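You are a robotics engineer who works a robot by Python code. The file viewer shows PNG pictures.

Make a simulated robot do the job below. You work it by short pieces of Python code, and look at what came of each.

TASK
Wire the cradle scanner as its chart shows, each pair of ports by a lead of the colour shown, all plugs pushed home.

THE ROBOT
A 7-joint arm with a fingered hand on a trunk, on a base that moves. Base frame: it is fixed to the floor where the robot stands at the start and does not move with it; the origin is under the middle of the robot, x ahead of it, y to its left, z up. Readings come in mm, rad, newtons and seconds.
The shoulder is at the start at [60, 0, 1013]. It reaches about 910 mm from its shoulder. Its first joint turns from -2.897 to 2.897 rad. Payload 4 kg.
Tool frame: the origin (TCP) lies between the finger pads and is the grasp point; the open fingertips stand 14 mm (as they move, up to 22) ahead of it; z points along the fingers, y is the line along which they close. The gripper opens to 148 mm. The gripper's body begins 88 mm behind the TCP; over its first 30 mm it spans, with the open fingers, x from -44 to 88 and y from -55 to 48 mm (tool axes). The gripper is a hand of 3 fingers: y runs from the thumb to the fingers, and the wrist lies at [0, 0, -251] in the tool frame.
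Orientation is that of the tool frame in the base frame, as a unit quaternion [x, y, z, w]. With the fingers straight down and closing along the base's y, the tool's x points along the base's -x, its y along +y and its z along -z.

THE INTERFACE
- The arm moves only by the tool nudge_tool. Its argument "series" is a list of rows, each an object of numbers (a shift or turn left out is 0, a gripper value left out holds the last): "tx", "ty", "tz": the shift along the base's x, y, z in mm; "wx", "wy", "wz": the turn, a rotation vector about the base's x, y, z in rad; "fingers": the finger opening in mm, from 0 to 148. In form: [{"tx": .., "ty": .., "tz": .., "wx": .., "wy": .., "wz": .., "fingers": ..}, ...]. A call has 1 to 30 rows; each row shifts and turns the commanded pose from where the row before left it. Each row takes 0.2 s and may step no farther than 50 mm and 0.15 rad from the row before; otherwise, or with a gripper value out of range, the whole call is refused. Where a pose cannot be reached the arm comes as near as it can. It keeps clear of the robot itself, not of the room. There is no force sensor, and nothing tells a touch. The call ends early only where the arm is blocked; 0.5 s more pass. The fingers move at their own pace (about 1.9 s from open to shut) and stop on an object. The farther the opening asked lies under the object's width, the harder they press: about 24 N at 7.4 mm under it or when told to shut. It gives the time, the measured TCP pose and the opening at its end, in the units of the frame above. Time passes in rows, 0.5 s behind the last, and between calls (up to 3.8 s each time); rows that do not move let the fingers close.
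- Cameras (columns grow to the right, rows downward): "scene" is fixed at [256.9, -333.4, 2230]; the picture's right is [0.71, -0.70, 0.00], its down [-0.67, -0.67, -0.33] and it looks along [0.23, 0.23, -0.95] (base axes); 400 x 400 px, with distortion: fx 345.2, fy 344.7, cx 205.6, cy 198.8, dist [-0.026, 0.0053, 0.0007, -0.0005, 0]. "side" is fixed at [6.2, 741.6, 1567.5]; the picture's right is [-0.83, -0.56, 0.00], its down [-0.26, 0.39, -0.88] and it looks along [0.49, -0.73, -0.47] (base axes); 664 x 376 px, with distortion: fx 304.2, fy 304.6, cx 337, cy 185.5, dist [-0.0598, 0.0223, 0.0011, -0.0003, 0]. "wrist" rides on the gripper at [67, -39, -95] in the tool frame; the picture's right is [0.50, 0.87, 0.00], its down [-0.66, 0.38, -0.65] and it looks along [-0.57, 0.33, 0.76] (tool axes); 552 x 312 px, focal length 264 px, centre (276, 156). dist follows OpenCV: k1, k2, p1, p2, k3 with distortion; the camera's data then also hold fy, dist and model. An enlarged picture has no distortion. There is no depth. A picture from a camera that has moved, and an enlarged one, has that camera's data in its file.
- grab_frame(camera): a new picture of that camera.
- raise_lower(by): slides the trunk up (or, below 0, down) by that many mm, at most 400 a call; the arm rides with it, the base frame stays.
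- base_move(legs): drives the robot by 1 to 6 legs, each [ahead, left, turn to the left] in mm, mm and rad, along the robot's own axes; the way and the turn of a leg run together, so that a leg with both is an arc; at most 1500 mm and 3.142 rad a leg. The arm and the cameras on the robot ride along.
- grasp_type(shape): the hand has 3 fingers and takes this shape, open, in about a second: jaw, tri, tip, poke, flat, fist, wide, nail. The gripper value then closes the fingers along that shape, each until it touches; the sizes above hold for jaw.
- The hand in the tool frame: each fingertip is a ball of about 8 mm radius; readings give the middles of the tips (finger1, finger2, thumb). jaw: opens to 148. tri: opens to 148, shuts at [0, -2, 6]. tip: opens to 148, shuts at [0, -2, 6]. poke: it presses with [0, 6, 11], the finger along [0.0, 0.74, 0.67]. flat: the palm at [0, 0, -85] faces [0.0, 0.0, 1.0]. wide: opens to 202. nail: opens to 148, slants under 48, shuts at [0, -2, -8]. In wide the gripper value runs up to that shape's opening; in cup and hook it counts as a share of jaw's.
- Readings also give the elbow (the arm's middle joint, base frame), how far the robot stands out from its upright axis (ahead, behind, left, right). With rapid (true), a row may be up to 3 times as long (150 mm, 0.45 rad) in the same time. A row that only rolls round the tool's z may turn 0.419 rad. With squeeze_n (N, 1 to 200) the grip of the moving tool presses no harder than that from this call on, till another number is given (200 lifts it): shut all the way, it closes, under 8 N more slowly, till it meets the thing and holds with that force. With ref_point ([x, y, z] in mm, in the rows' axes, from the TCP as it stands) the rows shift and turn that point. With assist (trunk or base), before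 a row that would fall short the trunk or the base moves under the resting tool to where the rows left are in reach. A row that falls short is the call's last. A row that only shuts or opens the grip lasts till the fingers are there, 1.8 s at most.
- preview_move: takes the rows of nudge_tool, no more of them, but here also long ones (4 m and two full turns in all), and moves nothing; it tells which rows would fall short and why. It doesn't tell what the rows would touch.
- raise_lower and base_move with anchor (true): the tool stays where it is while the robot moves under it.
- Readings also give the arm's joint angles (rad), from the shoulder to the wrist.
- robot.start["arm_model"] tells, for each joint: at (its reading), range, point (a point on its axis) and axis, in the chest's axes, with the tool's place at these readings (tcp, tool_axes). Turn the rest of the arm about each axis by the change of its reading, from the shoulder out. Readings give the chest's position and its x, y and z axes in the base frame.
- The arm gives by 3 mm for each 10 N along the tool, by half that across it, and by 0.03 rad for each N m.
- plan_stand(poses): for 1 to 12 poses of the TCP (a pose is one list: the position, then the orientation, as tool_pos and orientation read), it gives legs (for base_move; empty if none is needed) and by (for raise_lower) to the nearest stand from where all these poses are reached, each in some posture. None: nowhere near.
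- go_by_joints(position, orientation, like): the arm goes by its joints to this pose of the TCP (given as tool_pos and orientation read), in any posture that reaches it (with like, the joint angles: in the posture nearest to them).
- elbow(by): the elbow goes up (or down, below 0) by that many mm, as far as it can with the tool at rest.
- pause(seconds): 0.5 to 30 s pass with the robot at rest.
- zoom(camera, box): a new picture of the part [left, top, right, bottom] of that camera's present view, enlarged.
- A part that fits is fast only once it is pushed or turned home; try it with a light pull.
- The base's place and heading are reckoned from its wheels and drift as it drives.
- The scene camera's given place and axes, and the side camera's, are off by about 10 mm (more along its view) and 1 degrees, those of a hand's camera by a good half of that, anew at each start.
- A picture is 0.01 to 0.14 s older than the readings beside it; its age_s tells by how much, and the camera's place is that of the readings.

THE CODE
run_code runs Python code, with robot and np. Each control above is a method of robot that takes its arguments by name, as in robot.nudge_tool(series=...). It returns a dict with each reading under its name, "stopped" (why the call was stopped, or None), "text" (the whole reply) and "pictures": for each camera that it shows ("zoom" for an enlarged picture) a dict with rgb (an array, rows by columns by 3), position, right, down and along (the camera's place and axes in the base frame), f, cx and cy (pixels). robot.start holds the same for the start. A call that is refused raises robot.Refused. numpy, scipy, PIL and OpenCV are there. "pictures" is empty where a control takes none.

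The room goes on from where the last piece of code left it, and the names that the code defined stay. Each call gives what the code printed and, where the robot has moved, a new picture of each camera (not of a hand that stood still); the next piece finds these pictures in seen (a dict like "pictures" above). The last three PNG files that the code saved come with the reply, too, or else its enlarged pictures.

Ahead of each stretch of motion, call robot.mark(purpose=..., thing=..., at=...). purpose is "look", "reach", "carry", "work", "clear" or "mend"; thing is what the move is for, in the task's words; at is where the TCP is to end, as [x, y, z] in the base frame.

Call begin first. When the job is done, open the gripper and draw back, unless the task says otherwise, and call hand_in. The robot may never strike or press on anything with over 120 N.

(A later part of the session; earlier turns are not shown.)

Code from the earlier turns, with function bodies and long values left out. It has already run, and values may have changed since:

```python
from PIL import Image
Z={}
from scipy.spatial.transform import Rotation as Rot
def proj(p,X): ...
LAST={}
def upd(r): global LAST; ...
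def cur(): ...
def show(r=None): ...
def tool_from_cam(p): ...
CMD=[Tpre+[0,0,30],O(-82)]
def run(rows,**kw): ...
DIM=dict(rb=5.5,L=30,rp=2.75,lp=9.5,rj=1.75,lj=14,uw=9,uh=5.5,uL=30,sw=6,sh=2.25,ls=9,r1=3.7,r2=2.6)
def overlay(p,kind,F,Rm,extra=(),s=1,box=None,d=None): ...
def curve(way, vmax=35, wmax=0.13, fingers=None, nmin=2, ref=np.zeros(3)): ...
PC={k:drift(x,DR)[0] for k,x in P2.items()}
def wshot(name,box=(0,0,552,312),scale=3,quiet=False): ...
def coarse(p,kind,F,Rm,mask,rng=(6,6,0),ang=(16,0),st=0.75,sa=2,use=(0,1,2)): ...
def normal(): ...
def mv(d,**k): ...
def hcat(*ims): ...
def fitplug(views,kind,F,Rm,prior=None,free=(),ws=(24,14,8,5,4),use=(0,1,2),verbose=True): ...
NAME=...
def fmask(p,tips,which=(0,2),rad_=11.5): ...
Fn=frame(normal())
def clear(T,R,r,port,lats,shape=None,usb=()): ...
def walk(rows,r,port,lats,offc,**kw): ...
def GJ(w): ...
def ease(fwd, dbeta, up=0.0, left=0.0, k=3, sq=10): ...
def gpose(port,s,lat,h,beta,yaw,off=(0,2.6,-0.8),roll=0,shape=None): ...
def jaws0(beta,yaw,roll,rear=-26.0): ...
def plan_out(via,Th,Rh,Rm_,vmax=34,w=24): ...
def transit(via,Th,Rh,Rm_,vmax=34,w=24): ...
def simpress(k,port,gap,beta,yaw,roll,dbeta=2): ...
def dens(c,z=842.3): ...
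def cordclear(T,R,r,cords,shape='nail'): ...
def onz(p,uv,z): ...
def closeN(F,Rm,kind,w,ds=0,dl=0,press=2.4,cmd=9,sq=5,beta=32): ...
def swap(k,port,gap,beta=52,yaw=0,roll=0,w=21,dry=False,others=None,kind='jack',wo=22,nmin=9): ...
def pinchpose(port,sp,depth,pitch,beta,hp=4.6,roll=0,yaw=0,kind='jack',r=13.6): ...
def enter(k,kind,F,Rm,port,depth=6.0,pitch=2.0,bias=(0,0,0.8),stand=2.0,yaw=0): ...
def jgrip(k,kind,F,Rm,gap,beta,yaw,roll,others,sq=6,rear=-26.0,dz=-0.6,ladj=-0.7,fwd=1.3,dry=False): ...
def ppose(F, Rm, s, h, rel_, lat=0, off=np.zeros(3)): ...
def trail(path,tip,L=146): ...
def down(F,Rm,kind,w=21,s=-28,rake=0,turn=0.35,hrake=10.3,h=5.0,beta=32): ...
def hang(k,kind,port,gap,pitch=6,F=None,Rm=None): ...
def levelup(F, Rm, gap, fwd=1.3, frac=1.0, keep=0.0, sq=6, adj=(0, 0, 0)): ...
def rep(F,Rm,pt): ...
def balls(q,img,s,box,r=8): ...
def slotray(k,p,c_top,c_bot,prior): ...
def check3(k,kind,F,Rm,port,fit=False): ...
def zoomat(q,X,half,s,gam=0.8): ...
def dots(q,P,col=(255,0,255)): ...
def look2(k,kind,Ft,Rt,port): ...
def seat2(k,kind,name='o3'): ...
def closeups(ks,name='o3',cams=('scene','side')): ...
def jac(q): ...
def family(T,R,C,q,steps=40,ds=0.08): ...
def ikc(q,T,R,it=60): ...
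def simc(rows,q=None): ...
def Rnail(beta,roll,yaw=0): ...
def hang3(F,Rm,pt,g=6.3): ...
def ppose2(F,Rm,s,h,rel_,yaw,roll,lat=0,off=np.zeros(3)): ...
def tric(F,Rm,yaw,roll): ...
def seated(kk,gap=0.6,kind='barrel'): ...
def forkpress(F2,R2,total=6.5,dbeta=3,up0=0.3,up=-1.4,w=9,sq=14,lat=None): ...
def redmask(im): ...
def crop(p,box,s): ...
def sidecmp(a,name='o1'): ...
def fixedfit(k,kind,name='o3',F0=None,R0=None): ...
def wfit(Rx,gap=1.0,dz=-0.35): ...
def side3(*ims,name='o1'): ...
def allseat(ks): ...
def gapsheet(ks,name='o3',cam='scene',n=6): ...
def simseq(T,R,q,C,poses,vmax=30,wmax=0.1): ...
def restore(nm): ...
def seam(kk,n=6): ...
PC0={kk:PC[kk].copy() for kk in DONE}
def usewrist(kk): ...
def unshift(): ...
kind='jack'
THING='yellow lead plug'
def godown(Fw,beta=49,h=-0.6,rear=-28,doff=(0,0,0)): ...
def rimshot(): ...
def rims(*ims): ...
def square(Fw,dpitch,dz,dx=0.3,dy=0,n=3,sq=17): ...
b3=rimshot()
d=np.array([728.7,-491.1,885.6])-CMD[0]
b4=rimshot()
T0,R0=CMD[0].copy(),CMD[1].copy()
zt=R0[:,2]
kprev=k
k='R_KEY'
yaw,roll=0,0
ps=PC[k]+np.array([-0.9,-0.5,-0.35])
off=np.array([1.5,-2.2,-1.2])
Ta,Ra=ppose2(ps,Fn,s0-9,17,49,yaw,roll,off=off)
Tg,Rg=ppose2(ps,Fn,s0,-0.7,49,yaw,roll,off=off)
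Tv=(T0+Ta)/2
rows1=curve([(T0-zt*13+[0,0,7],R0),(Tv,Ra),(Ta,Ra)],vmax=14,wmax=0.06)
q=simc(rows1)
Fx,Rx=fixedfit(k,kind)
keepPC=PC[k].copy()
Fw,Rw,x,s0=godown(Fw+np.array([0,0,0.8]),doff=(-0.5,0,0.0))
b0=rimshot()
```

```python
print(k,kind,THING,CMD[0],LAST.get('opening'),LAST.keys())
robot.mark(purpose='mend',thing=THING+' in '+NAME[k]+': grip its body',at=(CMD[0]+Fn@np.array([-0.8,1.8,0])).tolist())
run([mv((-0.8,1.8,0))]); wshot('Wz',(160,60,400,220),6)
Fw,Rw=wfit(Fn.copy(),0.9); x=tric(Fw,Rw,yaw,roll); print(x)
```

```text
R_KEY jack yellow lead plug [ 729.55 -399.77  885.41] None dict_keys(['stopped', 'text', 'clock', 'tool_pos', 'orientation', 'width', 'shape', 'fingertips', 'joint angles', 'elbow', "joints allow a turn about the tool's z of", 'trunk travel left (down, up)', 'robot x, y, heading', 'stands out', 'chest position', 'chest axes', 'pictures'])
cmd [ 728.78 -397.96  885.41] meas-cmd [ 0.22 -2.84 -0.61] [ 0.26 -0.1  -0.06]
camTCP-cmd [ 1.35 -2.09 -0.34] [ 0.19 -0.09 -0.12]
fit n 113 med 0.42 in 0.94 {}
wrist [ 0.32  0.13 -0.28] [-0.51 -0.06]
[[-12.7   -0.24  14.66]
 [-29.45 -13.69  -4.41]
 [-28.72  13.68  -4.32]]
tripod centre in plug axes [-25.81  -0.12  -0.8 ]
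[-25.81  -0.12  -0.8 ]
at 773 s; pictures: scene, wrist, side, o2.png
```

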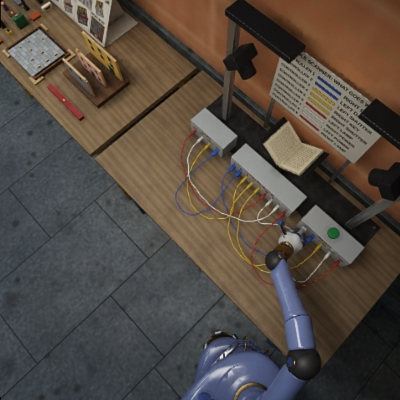

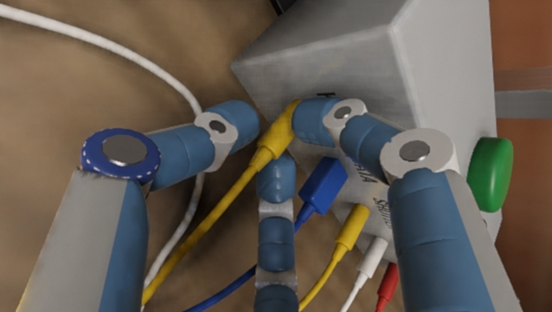

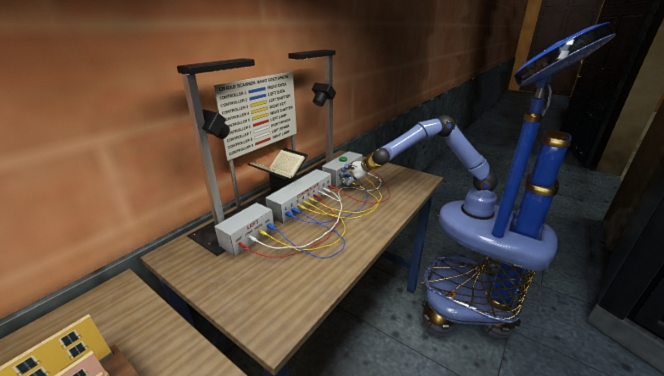

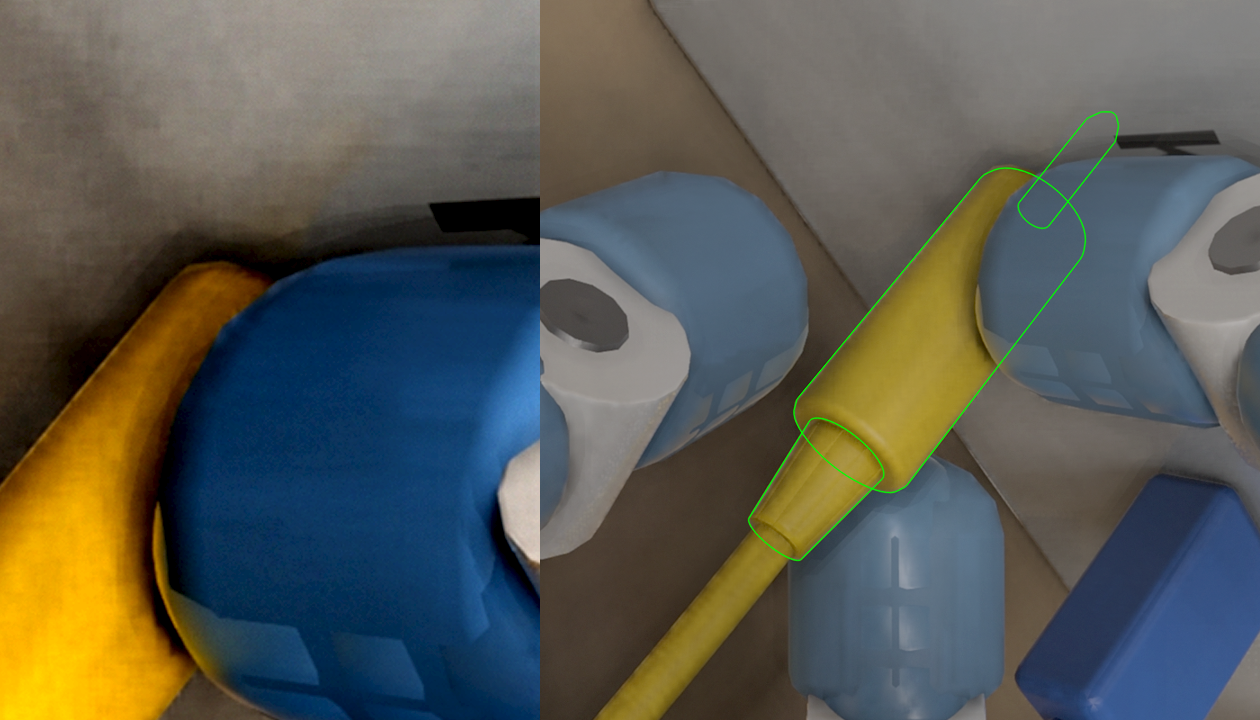

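```python
run([mv((0.8,0,0)),dict(fingers=0)],squeeze_n=9); show(); wshot('Wz',(160,60,400,220),6)
Fx,Rx=fixedfit(k,kind); Fw,Rw=wfit(Fn.copy(),0.9); x=tric(Fw,Rw,yaw,roll); print(x,LAST['width'])
```

```text
cmd [ 729.58 -397.97  885.41] meas-cmd [ 0.92 -2.23 -0.41] [ 0.21 -0.52 -0.02]
t 774.0 pos [730.5, -400.2, 885.0] w 9.3 tips [[12.9, 6.9, 6.8], [-11.4, 6.8, 6.0], [-0.4, -12.6, 7.2]] q [-14.  37.  36.  86.  99. -47. -30.] elbow [347.3, -637.6, 1161.0] base [75.8, -713.3, -0.009] chest [74.0, -713.0, 912.3]
camTCP-cmd [-0.96 -1.24  2.09] [ 0.27 -0.38 -0.09]
fit n 60 med 0.24 in 0.97 {}
R_KEY face [ 0.42 -0.15  0.1 ] yaw,pitch [2.32 1.27]
fit n 94 med 0.41 in 0.84 {}
wrist [-1.1   0.15 -0.29] [ 0.13 -0.25]
[[-13.51   1.35  14.89]
 [-27.83 -10.58  -0.72]
 [-26.94  11.72  -1.52]]
tripod centre in plug axes [-25.89   0.99   1.57]
[-25.89   0.99   1.57] 9.3
at 774 s; pictures: scene, wrist, side, o3.png, o2.png
```

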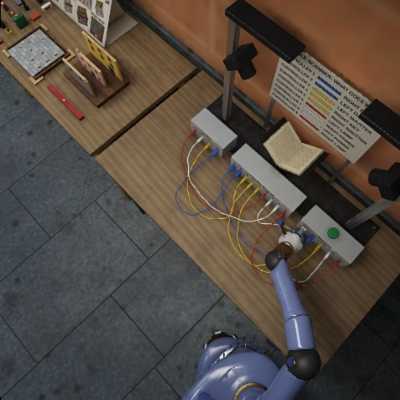

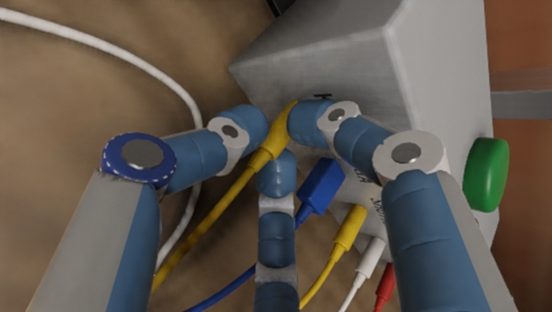

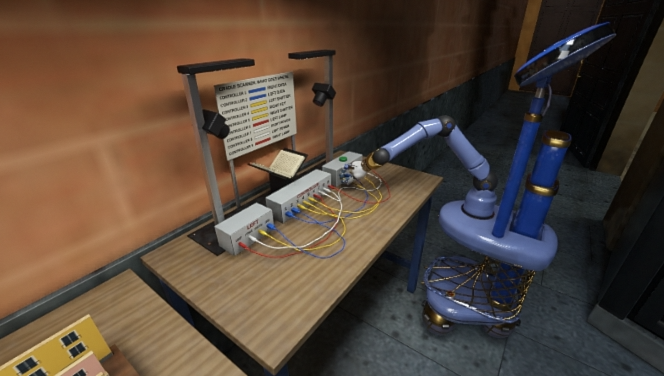

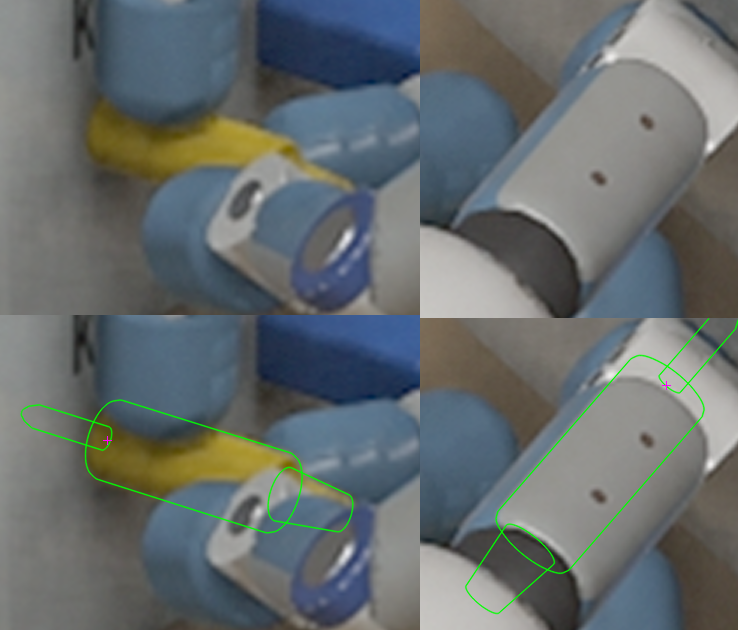

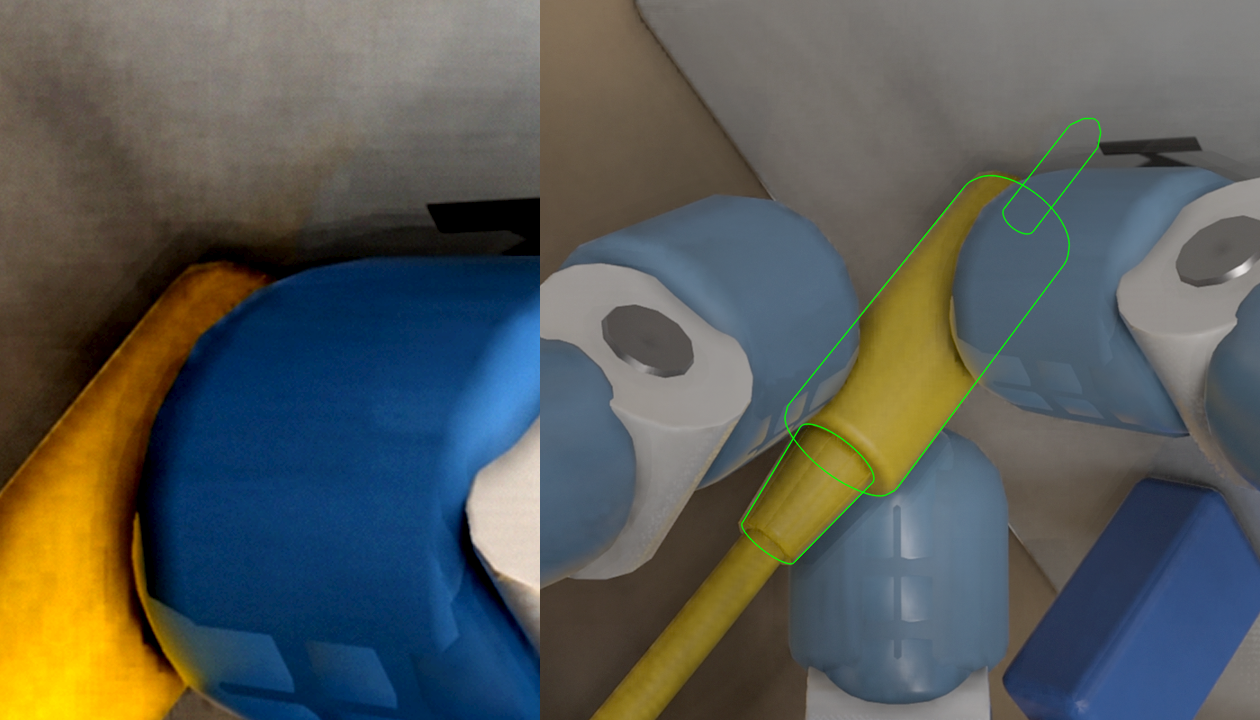

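```python
Fw0=PC[k]+Fn@np.array([-0.5,0.15,-0.3])
robot.mark(purpose='mend',thing=THING+' in '+NAME[k]+': press it home',at=(CMD[0]+Fn@np.array([5.5,-1.6,-2.5])).tolist())
square(Fw0,2.5,-1.2,5.5,-1.6,n=4,sq=16); wshot('Wz',(160,60,400,220),6)
Fx,Rx=fixedfit(k,kind); Fw,Rw=wfit(Fn.copy(),0.3); x=tric(Fw,Rw,yaw,roll); b1=rimshot(); rims(b0,b1)
```

```text
cmd [ 734.71 -399.65  882.95] meas-cmd [-1.81  0.65  1.95] [ 0.03 -0.51  0.18]
t 775.2 pos [732.9, -399.0, 884.9] w 10.1 tips [[11.6, 7.1, 6.1], [-10.3, 6.6, 6.4], [0.3, -11.1, 5.8]] q [-15.  37.  34.  88.  95. -46. -25.] elbow [348.1, -631.4, 1163.4] base [75.7, -713.3, -0.009] chest [73.5, -712.9, 912.6]
camTCP-cmd [-2.07  0.12  2.21] [-0.01 -0.5   0.25]
fit n 20 med 0.01 in 1.0 {}
R_KEY face [ 0.67 -0.07  0.1 ] yaw,pitch [-0.13  0.34]
fit n 90 med 0.49 in 0.98 {}
wrist [ 0.82  0.52 -0.42] [-0.29  0.1 ]
[[-12.83  -0.09  13.04]
 [-24.35 -10.72  -2.26]
 [-24.81   9.91  -1.64]]
tripod centre in plug axes [-23.48   0.16  -0.38]
at 775 s; pictures: scene, wrist, side, o3.png, o2.png, o1.png
```

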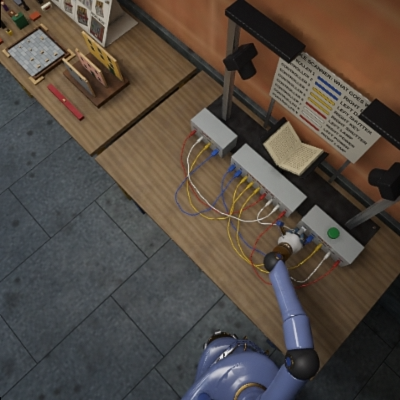

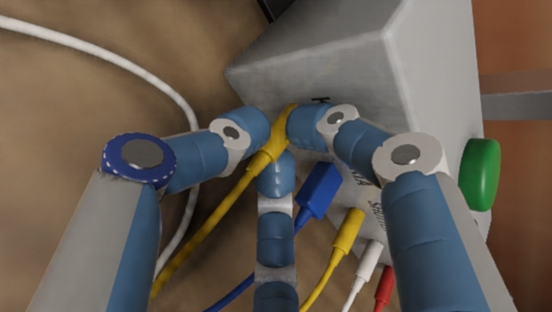

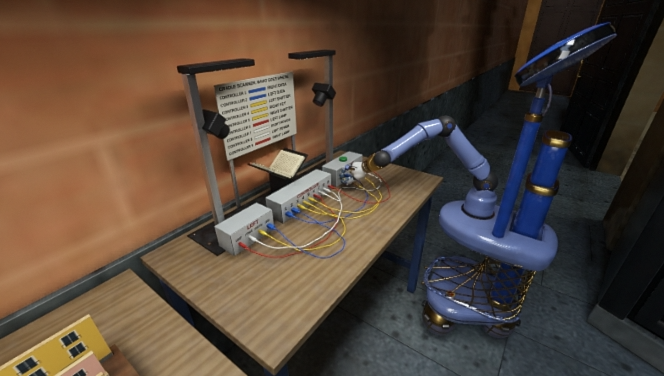

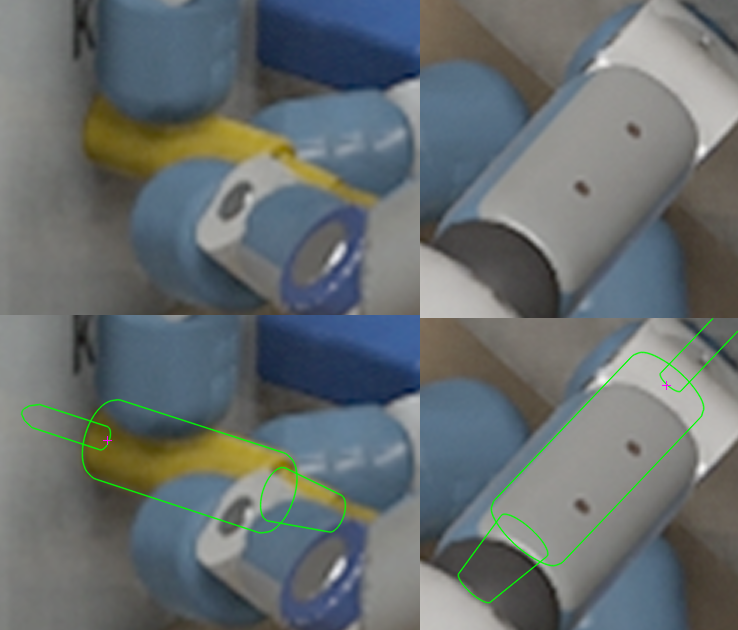

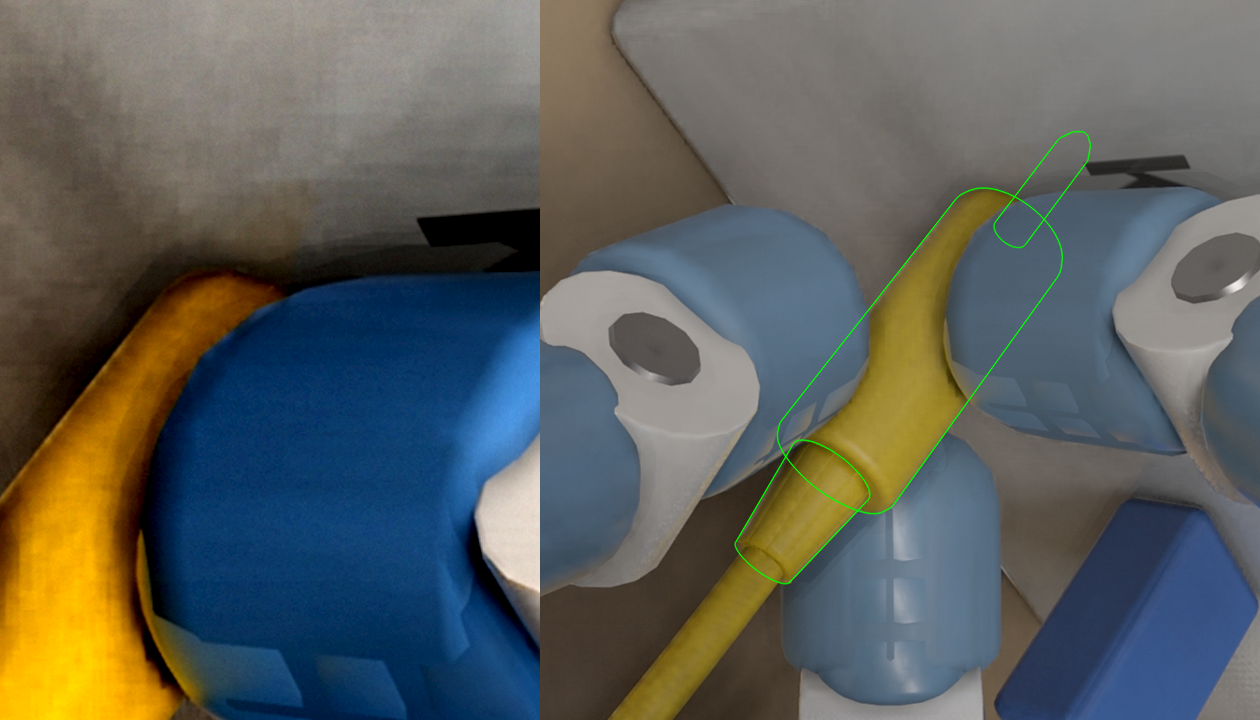

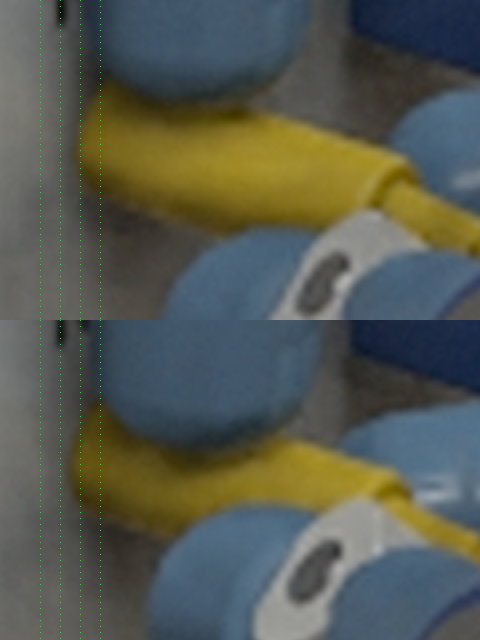

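```python
robot.mark(purpose='mend',thing=THING+' in '+NAME[k]+': check it with a light pull',at=(CMD[0]+Fn@np.array([-4.0,1.8,1.4])).tolist())
run([mv((-2.0,0.9,0.7)),mv((-2.0,0.9,0.7))],squeeze_n=14); show()
b2=rimshot(); rims(b0,b1,b2)
```

```text
cmd [ 730.74 -397.79  884.35] meas-cmd [ 0.76 -3.11  1.75] [-0.03 -0.55  0.04]
t 775.9 pos [731.5, -400.9, 886.1] w 9.4 tips [[11.5, 6.3, 6.3], [-10.3, 6.6, 6.4], [0.2, -11.8, 4.4]] q [-15.  37.  34.  88.  95. -47. -25.] elbow [348.4, -633.3, 1162.6] base [75.9, -713.3, -0.009] chest [74.8, -711.9, 910.2]
at 776 s; pictures: scene, wrist, side, o1.png
```

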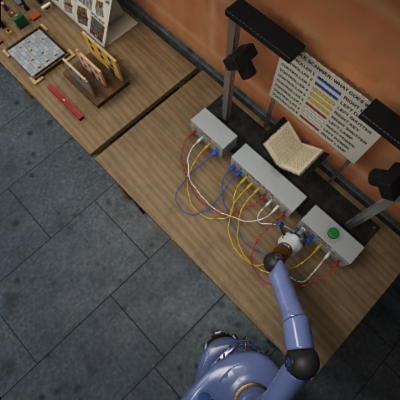

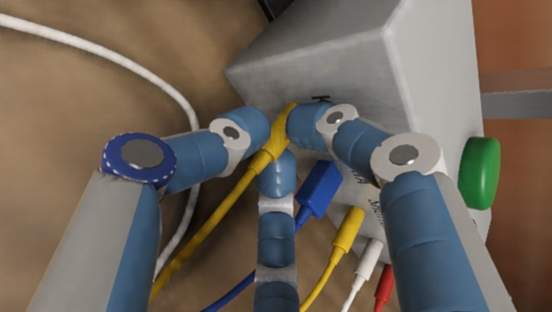

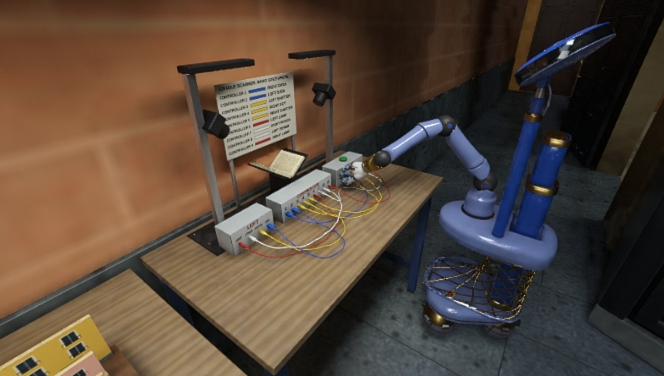

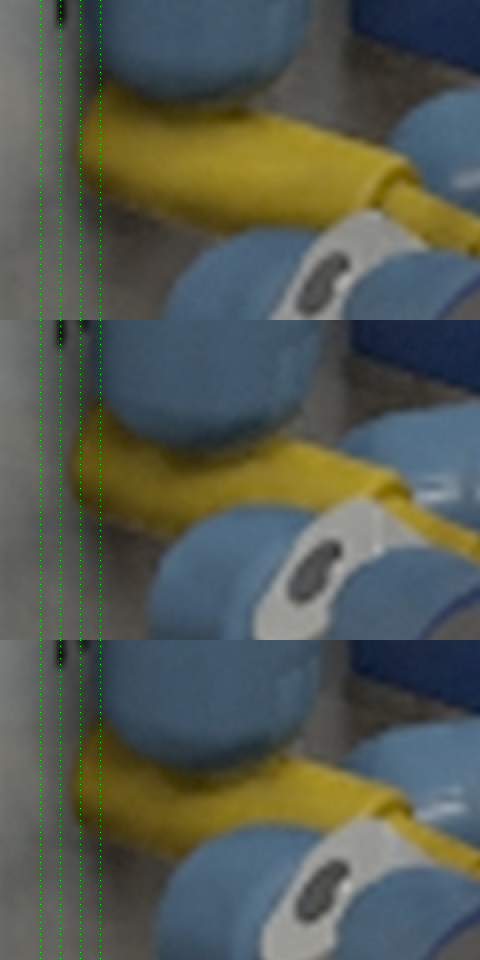

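```python
robot.mark(purpose='clear',thing=THING+' in '+NAME[k],at=(CMD[0]-CMD[1][:,2]*13+np.array([0,0,8.5])).tolist())
run([dict(fingers=18.5,tz=1.5)]); show()
T0=CMD[0].copy(); zt=CMD[1][:,2]
run(curve([(T0-zt*13+np.array([0,0,7.]),CMD[1])],vmax=7)); show()
b3=rimshot(); rims(b0,b1,b3); unshift(); allseat(['R_KEY','R_DATA','R_SHUT','C9'])
```

```text
cmd [ 730.74 -397.79  885.85] meas-cmd [ 0.46 -1.21 -0.55] [-0.01 -0.26  0.13]
t 776.6 pos [731.2, -399.0, 885.3] w 12.3 tips [[13.2, 7.4, 5.8], [-12.4, 7.9, 6.2], [0.1, -14.1, 6.3]] q [-15.  37.  34.  87.  95. -47. -26.] elbow [348.4, -633.3, 1162.6] base [75.8, -713.3, -0.009] chest [74.9, -711.9, 910.2]
cmd [ 720.57 -397.63  900.95] meas-cmd [ 2.53 -0.37 -1.45] [ 0.06 -0.14  0.17]
t 777.9 pos [723.1, -398.0, 899.5] w 19.2 tips [[14.7, 8.5, 5.7], [-15.0, 8.4, 5.9], [0.8, -16.6, 5.3]] q [-15.  35.  35.  88.  97. -48. -27.] elbow [340.2, -635.4, 1168.3] base [75.8, -713.3, -0.009] chest [75.0, -711.9, 910.3]
R_KEY Y2r scene 0.71 (yaw -6.1) side 0.50 (yaw 1.6)
R_DATA B1r scene 0.19 (yaw -0.4) side 0.49 (yaw -1.1)
R_SHUT Y3r scene 0.53 (yaw 0.4) side 0.51 (yaw 2.2)
C9 R2l scene 0.24 (yaw 0.1) side -0.04 (yaw -1.9)
at 778 s; pictures: scene, wrist, side, o1.png
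```

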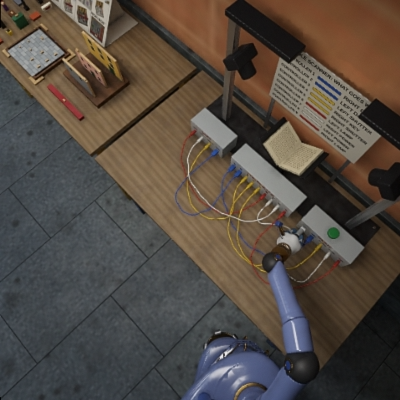

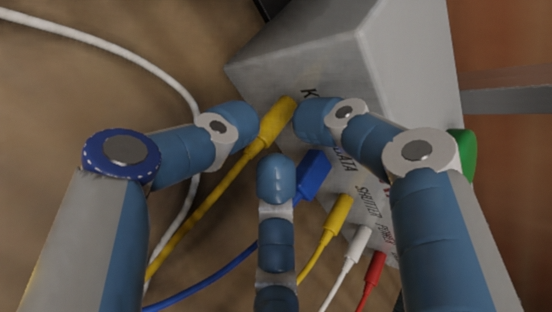

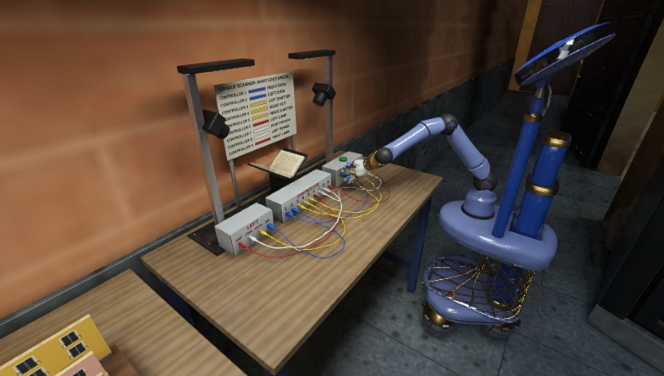

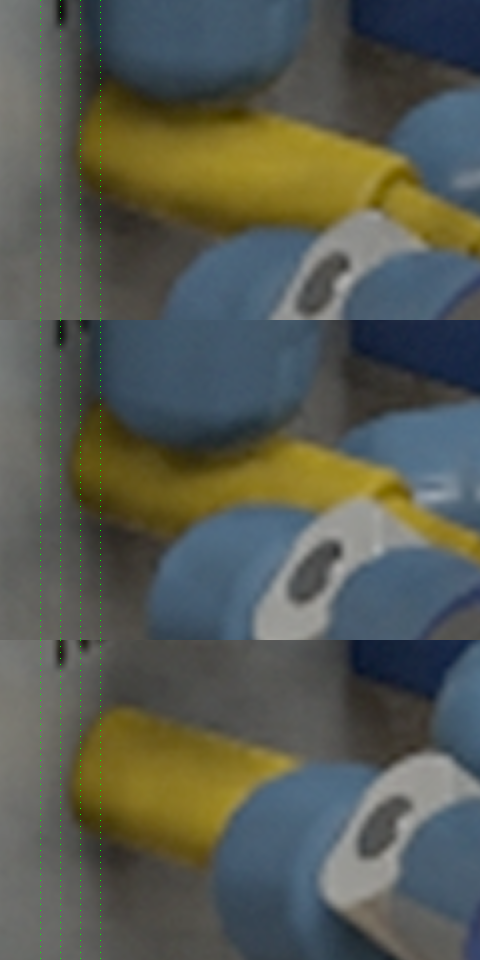

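```python
k='L_LAMP'; kind='barrel'; THING='red lead plug'; yaw=roll=0
s0=jaws0(49,yaw,roll,-28); Th,Rh=ppose2(PC0[k],Fn,s0-9,17,49,yaw,roll); print(Th,s0)
tgt=np.array([705.,-372.,935.])
robot.mark(purpose='mend',thing=THING+' in '+NAME[k]+': go to it',at=Th.tolist())
run(curve([(tgt,Rh)],vmax=25)); show()
```

```text
[732.35 236.79 903.22] -25.043161528677427
cmd [ 705. -372.  935.] meas-cmd [ 1.1  0.5 -2.4] [ 0.08 -0.25  0.13]
t 778.9 pos [706.1, -371.5, 932.6] w 19.2 tips [[15.0, 8.6, 6.2], [-15.0, 8.4, 5.9], [0.8, -16.6, 5.3]] q [-17.  35.  39.  82. 105. -54. -35.] elbow [334.8, -628.8, 1172.5] base [75.8, -713.3, -0.009] chest [75.0, -711.8, 910.3]
at 779 s; pictures: scene, wrist, side
```

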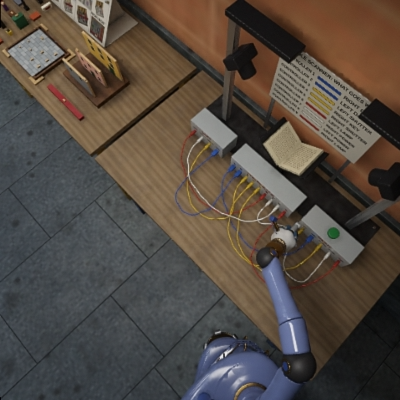

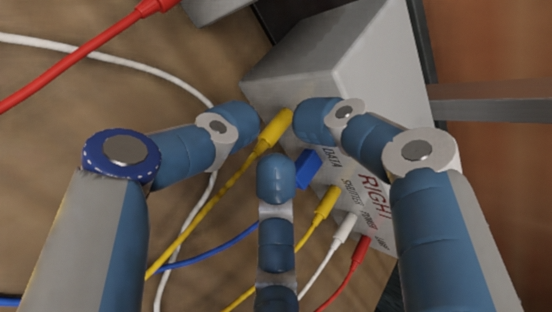

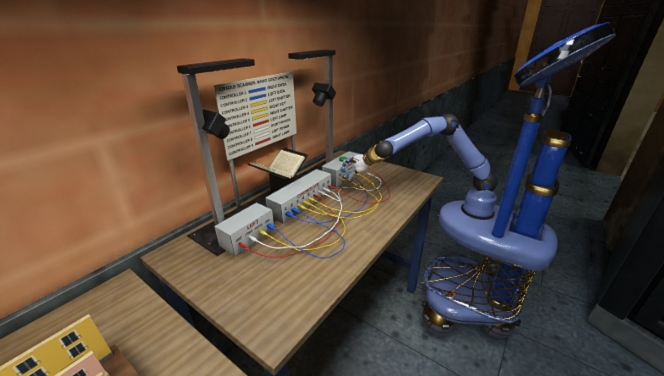

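```python
B0=np.array(LAST['robot x, y, heading']); 
r=upd(robot.base_move(legs=[[0,605,0]])); B1=np.array(LAST['robot x, y, heading']); print(B0,B1,r['stopped'])
Rz=Rot.from_rotvec([0,0,B1[2]-B0[2]]).as_matrix()
CMD[0]=np.r_[B1[:2],0]+Rz@(CMD[0]-np.r_[B0[:2],0]); CMD[1]=Rz@CMD[1]; show(); T,R=cur(); print(CMD[0],T-CMD[0],np.degrees(Rot.from_matrix(R@CMD[1].T).as_rotvec()))
```

```text
[  75.8  -713.3    -0.01] [ 84.2  -99.7   -0.01] None
t 783.2 pos [721.1, 235.2, 933.9] w 19.2 tips [[15.0, 8.6, 6.2], [-15.0, 8.4, 5.9], [0.8, -16.6, 5.3]] q [-17.  35.  39.  82. 105. -54. -35.] elbow [345.6, -19.7, 1169.3] base [84.2, -99.7, -0.011] chest [84.1, -97.5, 910.3]
[714.08 240.34 935.  ] [ 7.02 -5.14 -1.1 ] [ 0.05 -0.21 -0.29]
at 783 s; pictures: scene, wrist, side
```

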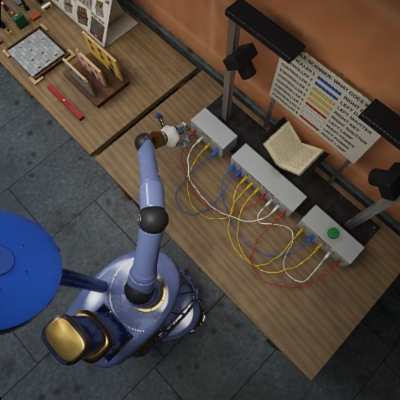

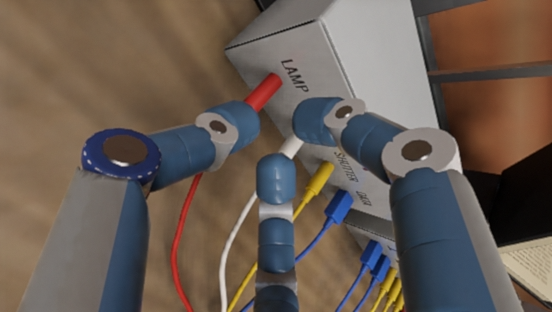

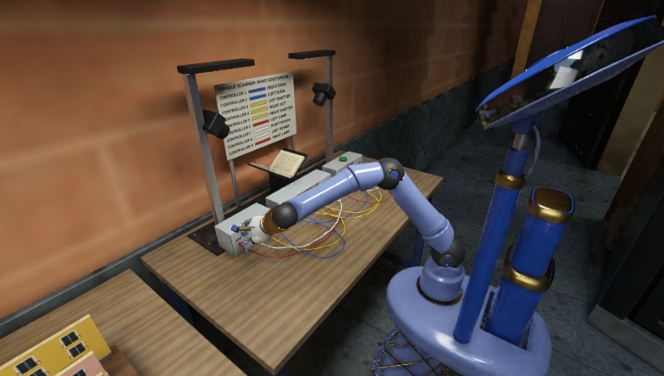

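```python
T,R=cur(); CMD[0]=T-np.array([1.1,0.5,-2.4]); CMD[1]=Rot.from_rotvec(np.radians([-0.08,0.25,-0.13])).as_matrix()@R
p=wshot('Ww',(184,0,460,312),3)
Image.fromarray(p['rgb']).save('o1.png')
for kk in ['L_LAMP','L_POWER','L_SHUT','L_DATA','C1','C2']: print(kk,proj(p,PC0[kk][None]))
```

```text
camTCP-cmd [ 0.55  1.26 -2.85] [ 0.04 -0.22 -0.1 ]
L_LAMP [241.68 253.83]
L_POWER [338.15 399.14]
L_SHUT [412.57 511.24]
L_DATA [471.33 599.78]
C1 [566.92 743.83]
C2 [592.52 782.08]
at 783 s; pictures: o1.png
```

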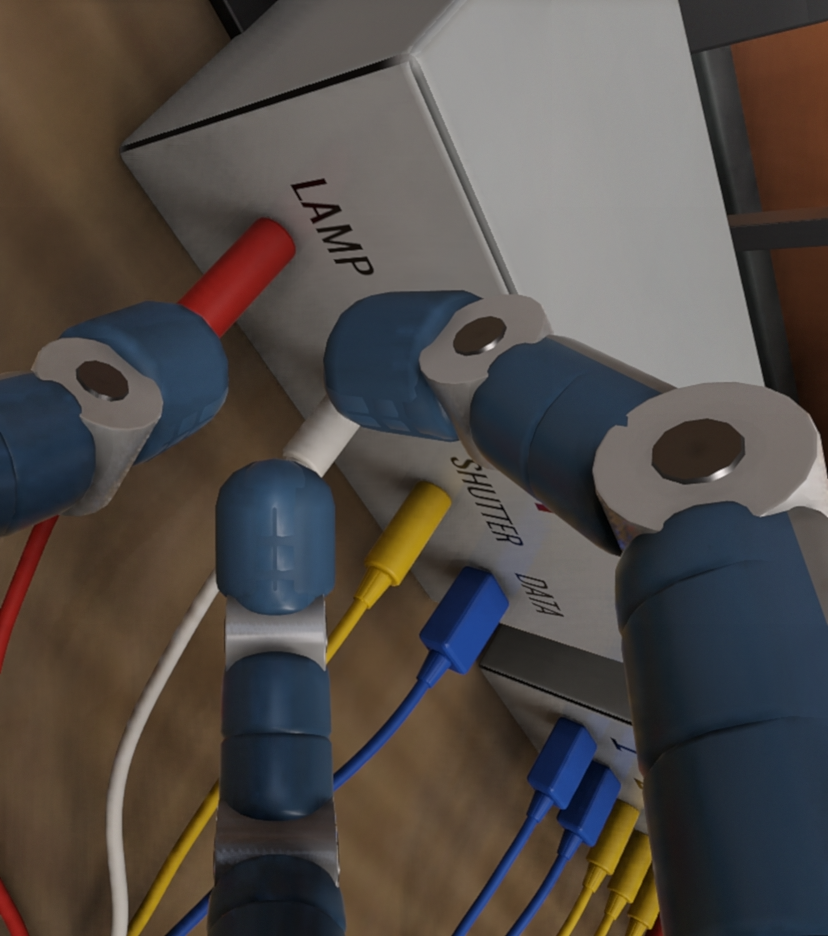

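```python
p=Z['Ww']; m=fmask(p,LAST['fingertips'])
def ray_z(p,uv,z):
    d=p['along']+np.array(p['right'])*(uv[0]-p['cx'])/p['f']+np.array(p['down'])*(uv[1]-p['cy'])/p['f']; return p['position']+d*(z-p['position'][2])/d[2]
ims=[]
for kk,kd,uv in (('L_LAMP','barrel',(276,241)),('L_SHUT','jack',(433,499)),('L_DATA','usb',(486,590))):
    F0=ray_z(p,uv,PC0[kk][2]-0.35)
    F_,R_=coarse(p,kd,F0,Fn.copy(),m,(3,3,0),(2,0),use=(0,2))
    F_,R_=fitplug([(p,m,0.6)],kd,F_,R_,prior=lambda F,R:np.r_[(F[2]-PC0[kk][2]+0.35)*15,np.degrees(Rot.from_matrix(Fn.T@R).as_rotvec())*[0.5,2,2]],ws=(8,5,4),use=(0,2))
    print(kk,F0-PC0[kk],F_-PC0[kk],np.degrees(R_[:,0]@Fn)[1:]); c=proj(p,F_-normal()*15); ims.append(overlay(p,kd,F_,R_,box=(int(c[0]-90),int(c[1]-90),int(c[0]+90),int(c[1]+90)),s=2.5))
Image.fromarray(hcat(*ims)).save('o1.png')
```

```text
fit n 58 med 0.45 in 1.0 {}
L_LAMP [ 9.82 -4.55 -0.35] [10.04 -3.69 -0.36] [-0.82  0.52]
fit n 75 med 0.4 in 0.99 {}
L_SHUT [ 8.45 -5.04 -0.35] [ 9.98 -3.81 -0.37] [-0.25  0.27]
fit n 69 med 0.26 in 1.0 {}
L_DATA [ 6.98 -4.82 -0.35] [ 9.16 -3.44 -0.35] [-1.09  1.2 ]
at 783 s; pictures: o1.png
```

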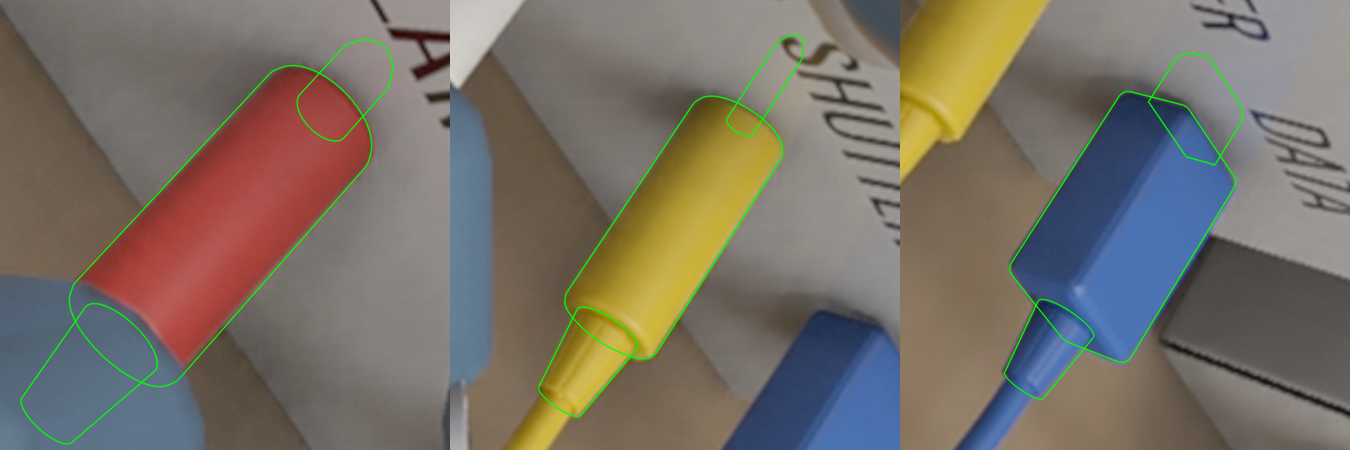

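```python
DR=np.array([11.2,-3.0,0])
def usewrist(kk): PC[kk]=PC0[kk]+DR
def ffit(k_=None,kind_=None):
    k_=k_ or k; kind_=kind_ or kind; keep=PC[k_]; PC[k_]=PC0[k_].copy()
    try: return fixedfit(k_,kind_)
    finally: PC[k_]=keep
usewrist(k); ps=PC0[k]+np.array([10.04,-3.69,-0.36]); off=np.array([1.0,0.8,-2.0])
Th,Rh=ppose2(ps,Fn,s0-9,17,49,yaw,roll,off=off); print(Th-CMD[0])
b0=rimshot()
robot.mark(purpose='mend',thing=THING+' in '+NAME[k]+': reach for its body',at=Th.tolist())
run(curve([(Th,Rh)],vmax=16)); show(); wshot('Wz',(160,60,400,220),6); Fw,Rw=wfit(Fn.copy(),0.7); x=tric(Fw,Rw,yaw,roll)
Fx,Rx=ffit()
```

```text
[ 21.39  -2.36 -31.44]
cmd [741.39 232.34 904.86] meas-cmd [ 0.61  0.56 -3.06] [ 0.09 -0.22  0.3 ]
t 784.4 pos [742.0, 232.9, 901.8] w 19.2 tips [[15.0, 8.6, 6.2], [-15.0, 8.4, 5.9], [0.8, -16.6, 5.3]] q [-17.  39.  37.  81. 102. -51. -34.] elbow [364.6, -12.9, 1156.1] base [84.3, -99.9, -0.011] chest [84.2, -97.6, 910.3]
camTCP-cmd [ 0.57  0.49 -2.34] [-0.11 -0.21  0.12]
fit n 77 med 0.46 in 0.7 {}
wrist [-1.36 -0.48 -0.39] [-1.75  1.47]
[[-20.15  -1.27  32.27]
 [-37.63 -16.46  13.18]
 [-37.83  13.1   14.42]]
tripod centre in plug axes [-34.3   -1.61  16.98]
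fit n 110 med 0.49 in 0.88 {}
L_LAMP face [-0.52  0.03 -0.54] yaw,pitch [ 4.14 -5.51]
at 784 s; pictures: scene, wrist, side, o2.png, o3.png
```

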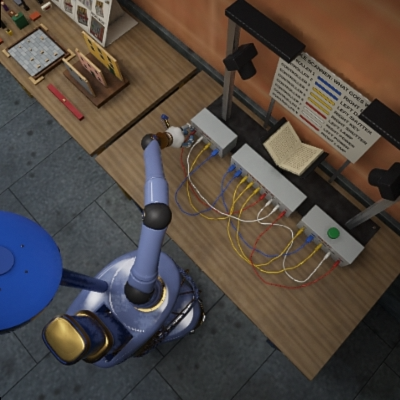

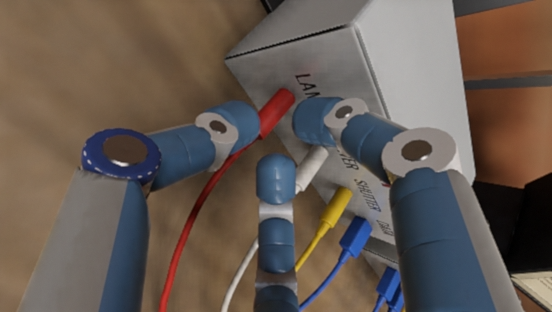

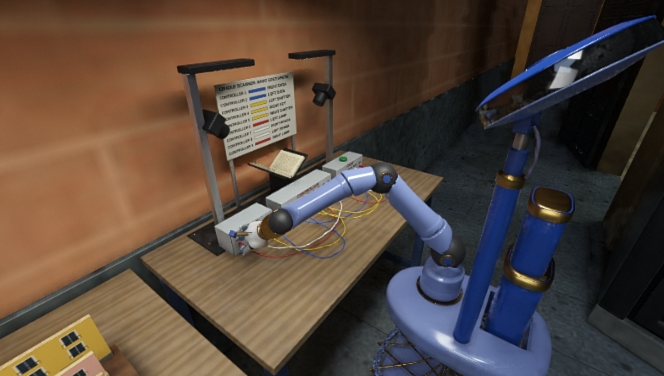

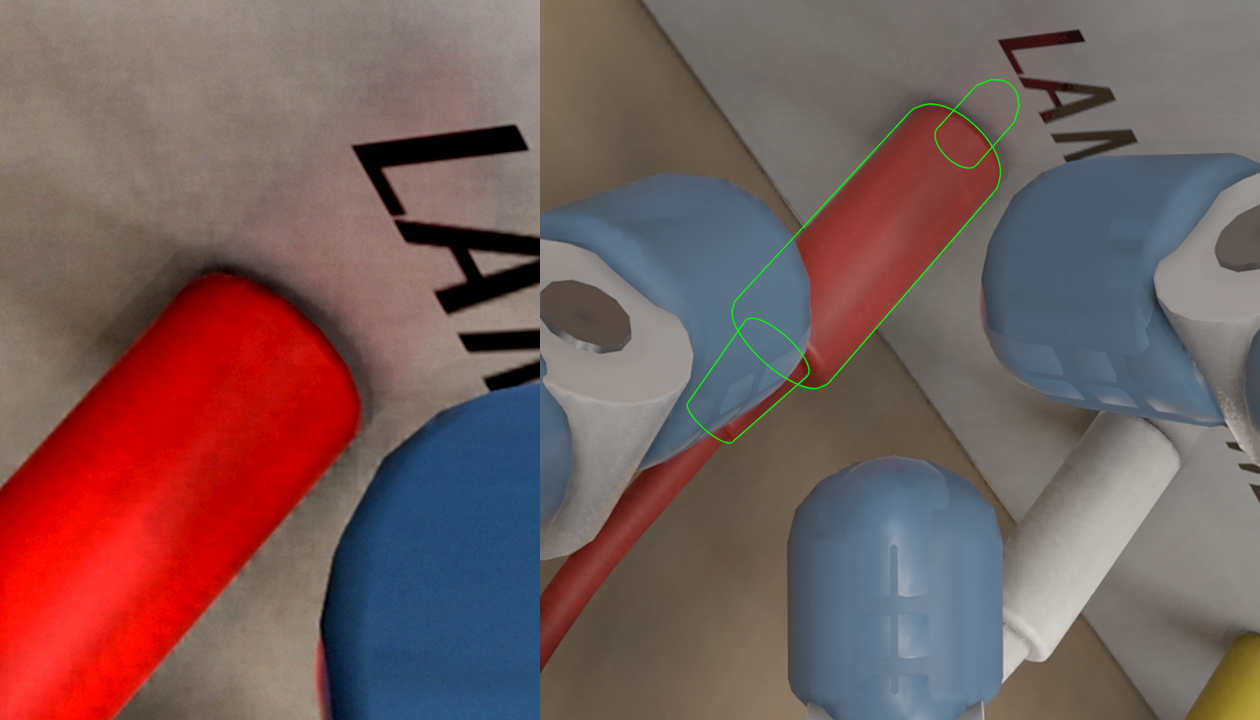

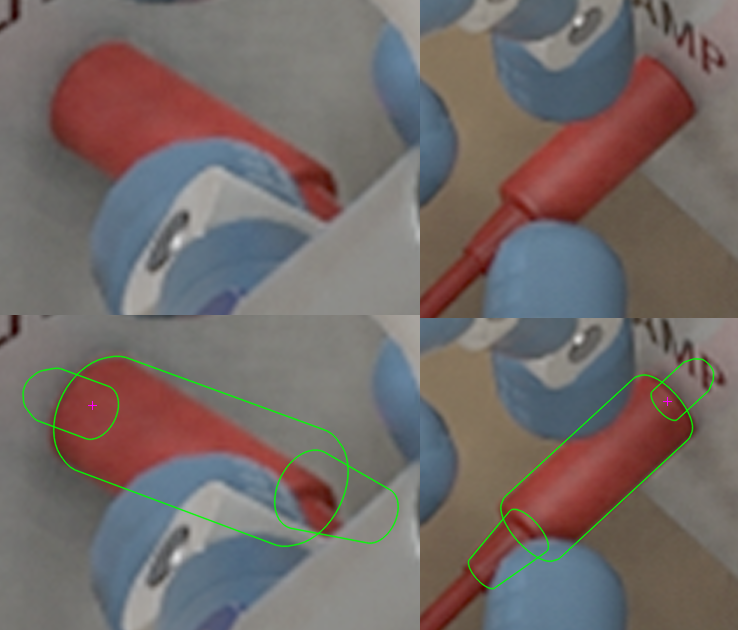

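```python
def godown(Fw,beta=49,h=-0.6,rear=-28,doff=(0,0,0),fingers=None):
    off=tool_from_cam(Z['Wz'])[0]-CMD[0]+np.array(doff); s0=jaws0(beta,yaw,roll,rear)
    Tg,Rg=ppose2(Fw,Fn,s0,h,beta,yaw,roll,off=off); Tm,_=ppose2(Fw,Fn,s0-3.5,6,beta,yaw,roll,off=off); print(Tg-CMD[0])
    robot.mark(purpose='mend',thing=THING+' in '+NAME[k]+': grip its body',at=Tg.tolist())
    run(curve([(Tm,Rg),(Tg,Rg)],vmax=5,fingers=fingers)); show(); wshot('Wz',(160,60,400,220),6)
    Fx,Rx=ffit(); Fw,Rw=wfit(Fn.copy(),0.9); x=tric(Fw,Rw,yaw,roll); print('want',s0); return Fw,Rw,x,s0
print(DIM)
Fw,Rw,x,s0=godown(Fw+Fn@np.array([0,0.5,-0.4]),h=-0.8,doff=(0.3,0,0))
```

```text
{'rb': 5.95, 'L': 30, 'rp': 2.75, 'lp': 9.0, 'rj': 1.75, 'lj': 14, 'uw': 8.5, 'uh': 5.5, 'uL': 29.6, 'sw': 6, 'sh': 2.3, 'ls': 9.0, 'r1': 3.96, 'r2': 2.75, 'ur': 1.4}
[  9.1   0.9 -17.9]
cmd [750.49 233.24 886.96] meas-cmd [ 0.31  0.86 -2.86] [ 0.09 -0.22  0.3 ]
t 785.9 pos [750.8, 234.1, 884.1] w 19.2 tips [[15.0, 8.6, 6.2], [-15.0, 8.4, 5.9], [0.8, -16.6, 5.3]] q [-18.  41.  36.  80. 100. -50. -32.] elbow [371.4, -9.2, 1144.7] base [84.3, -99.9, -0.011] chest [84.2, -97.5, 910.3]
camTCP-cmd [ 1.07  0.89 -2.79] [-0.   -0.18  0.16]
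fit n 115 med 0.02 in 0.99 {}
L_LAMP face [ 0.59 -0.07 -0.25] yaw,pitch [0.21 3.61]
fit n 129 med 0.63 in 0.64 {}
wrist [-0.11 -0.98 -0.46] [-1.33  2.46]
[[-12.11   1.03  13.98]
 [-30.03 -14.01  -4.81]
 [-30.01  15.55  -3.52]]
tripod centre in plug axes [-26.54   0.81  -1.05]
want -24.868753843124924
at 786 s; pictures: scene, wrist, side, o3.png, o2.png
```

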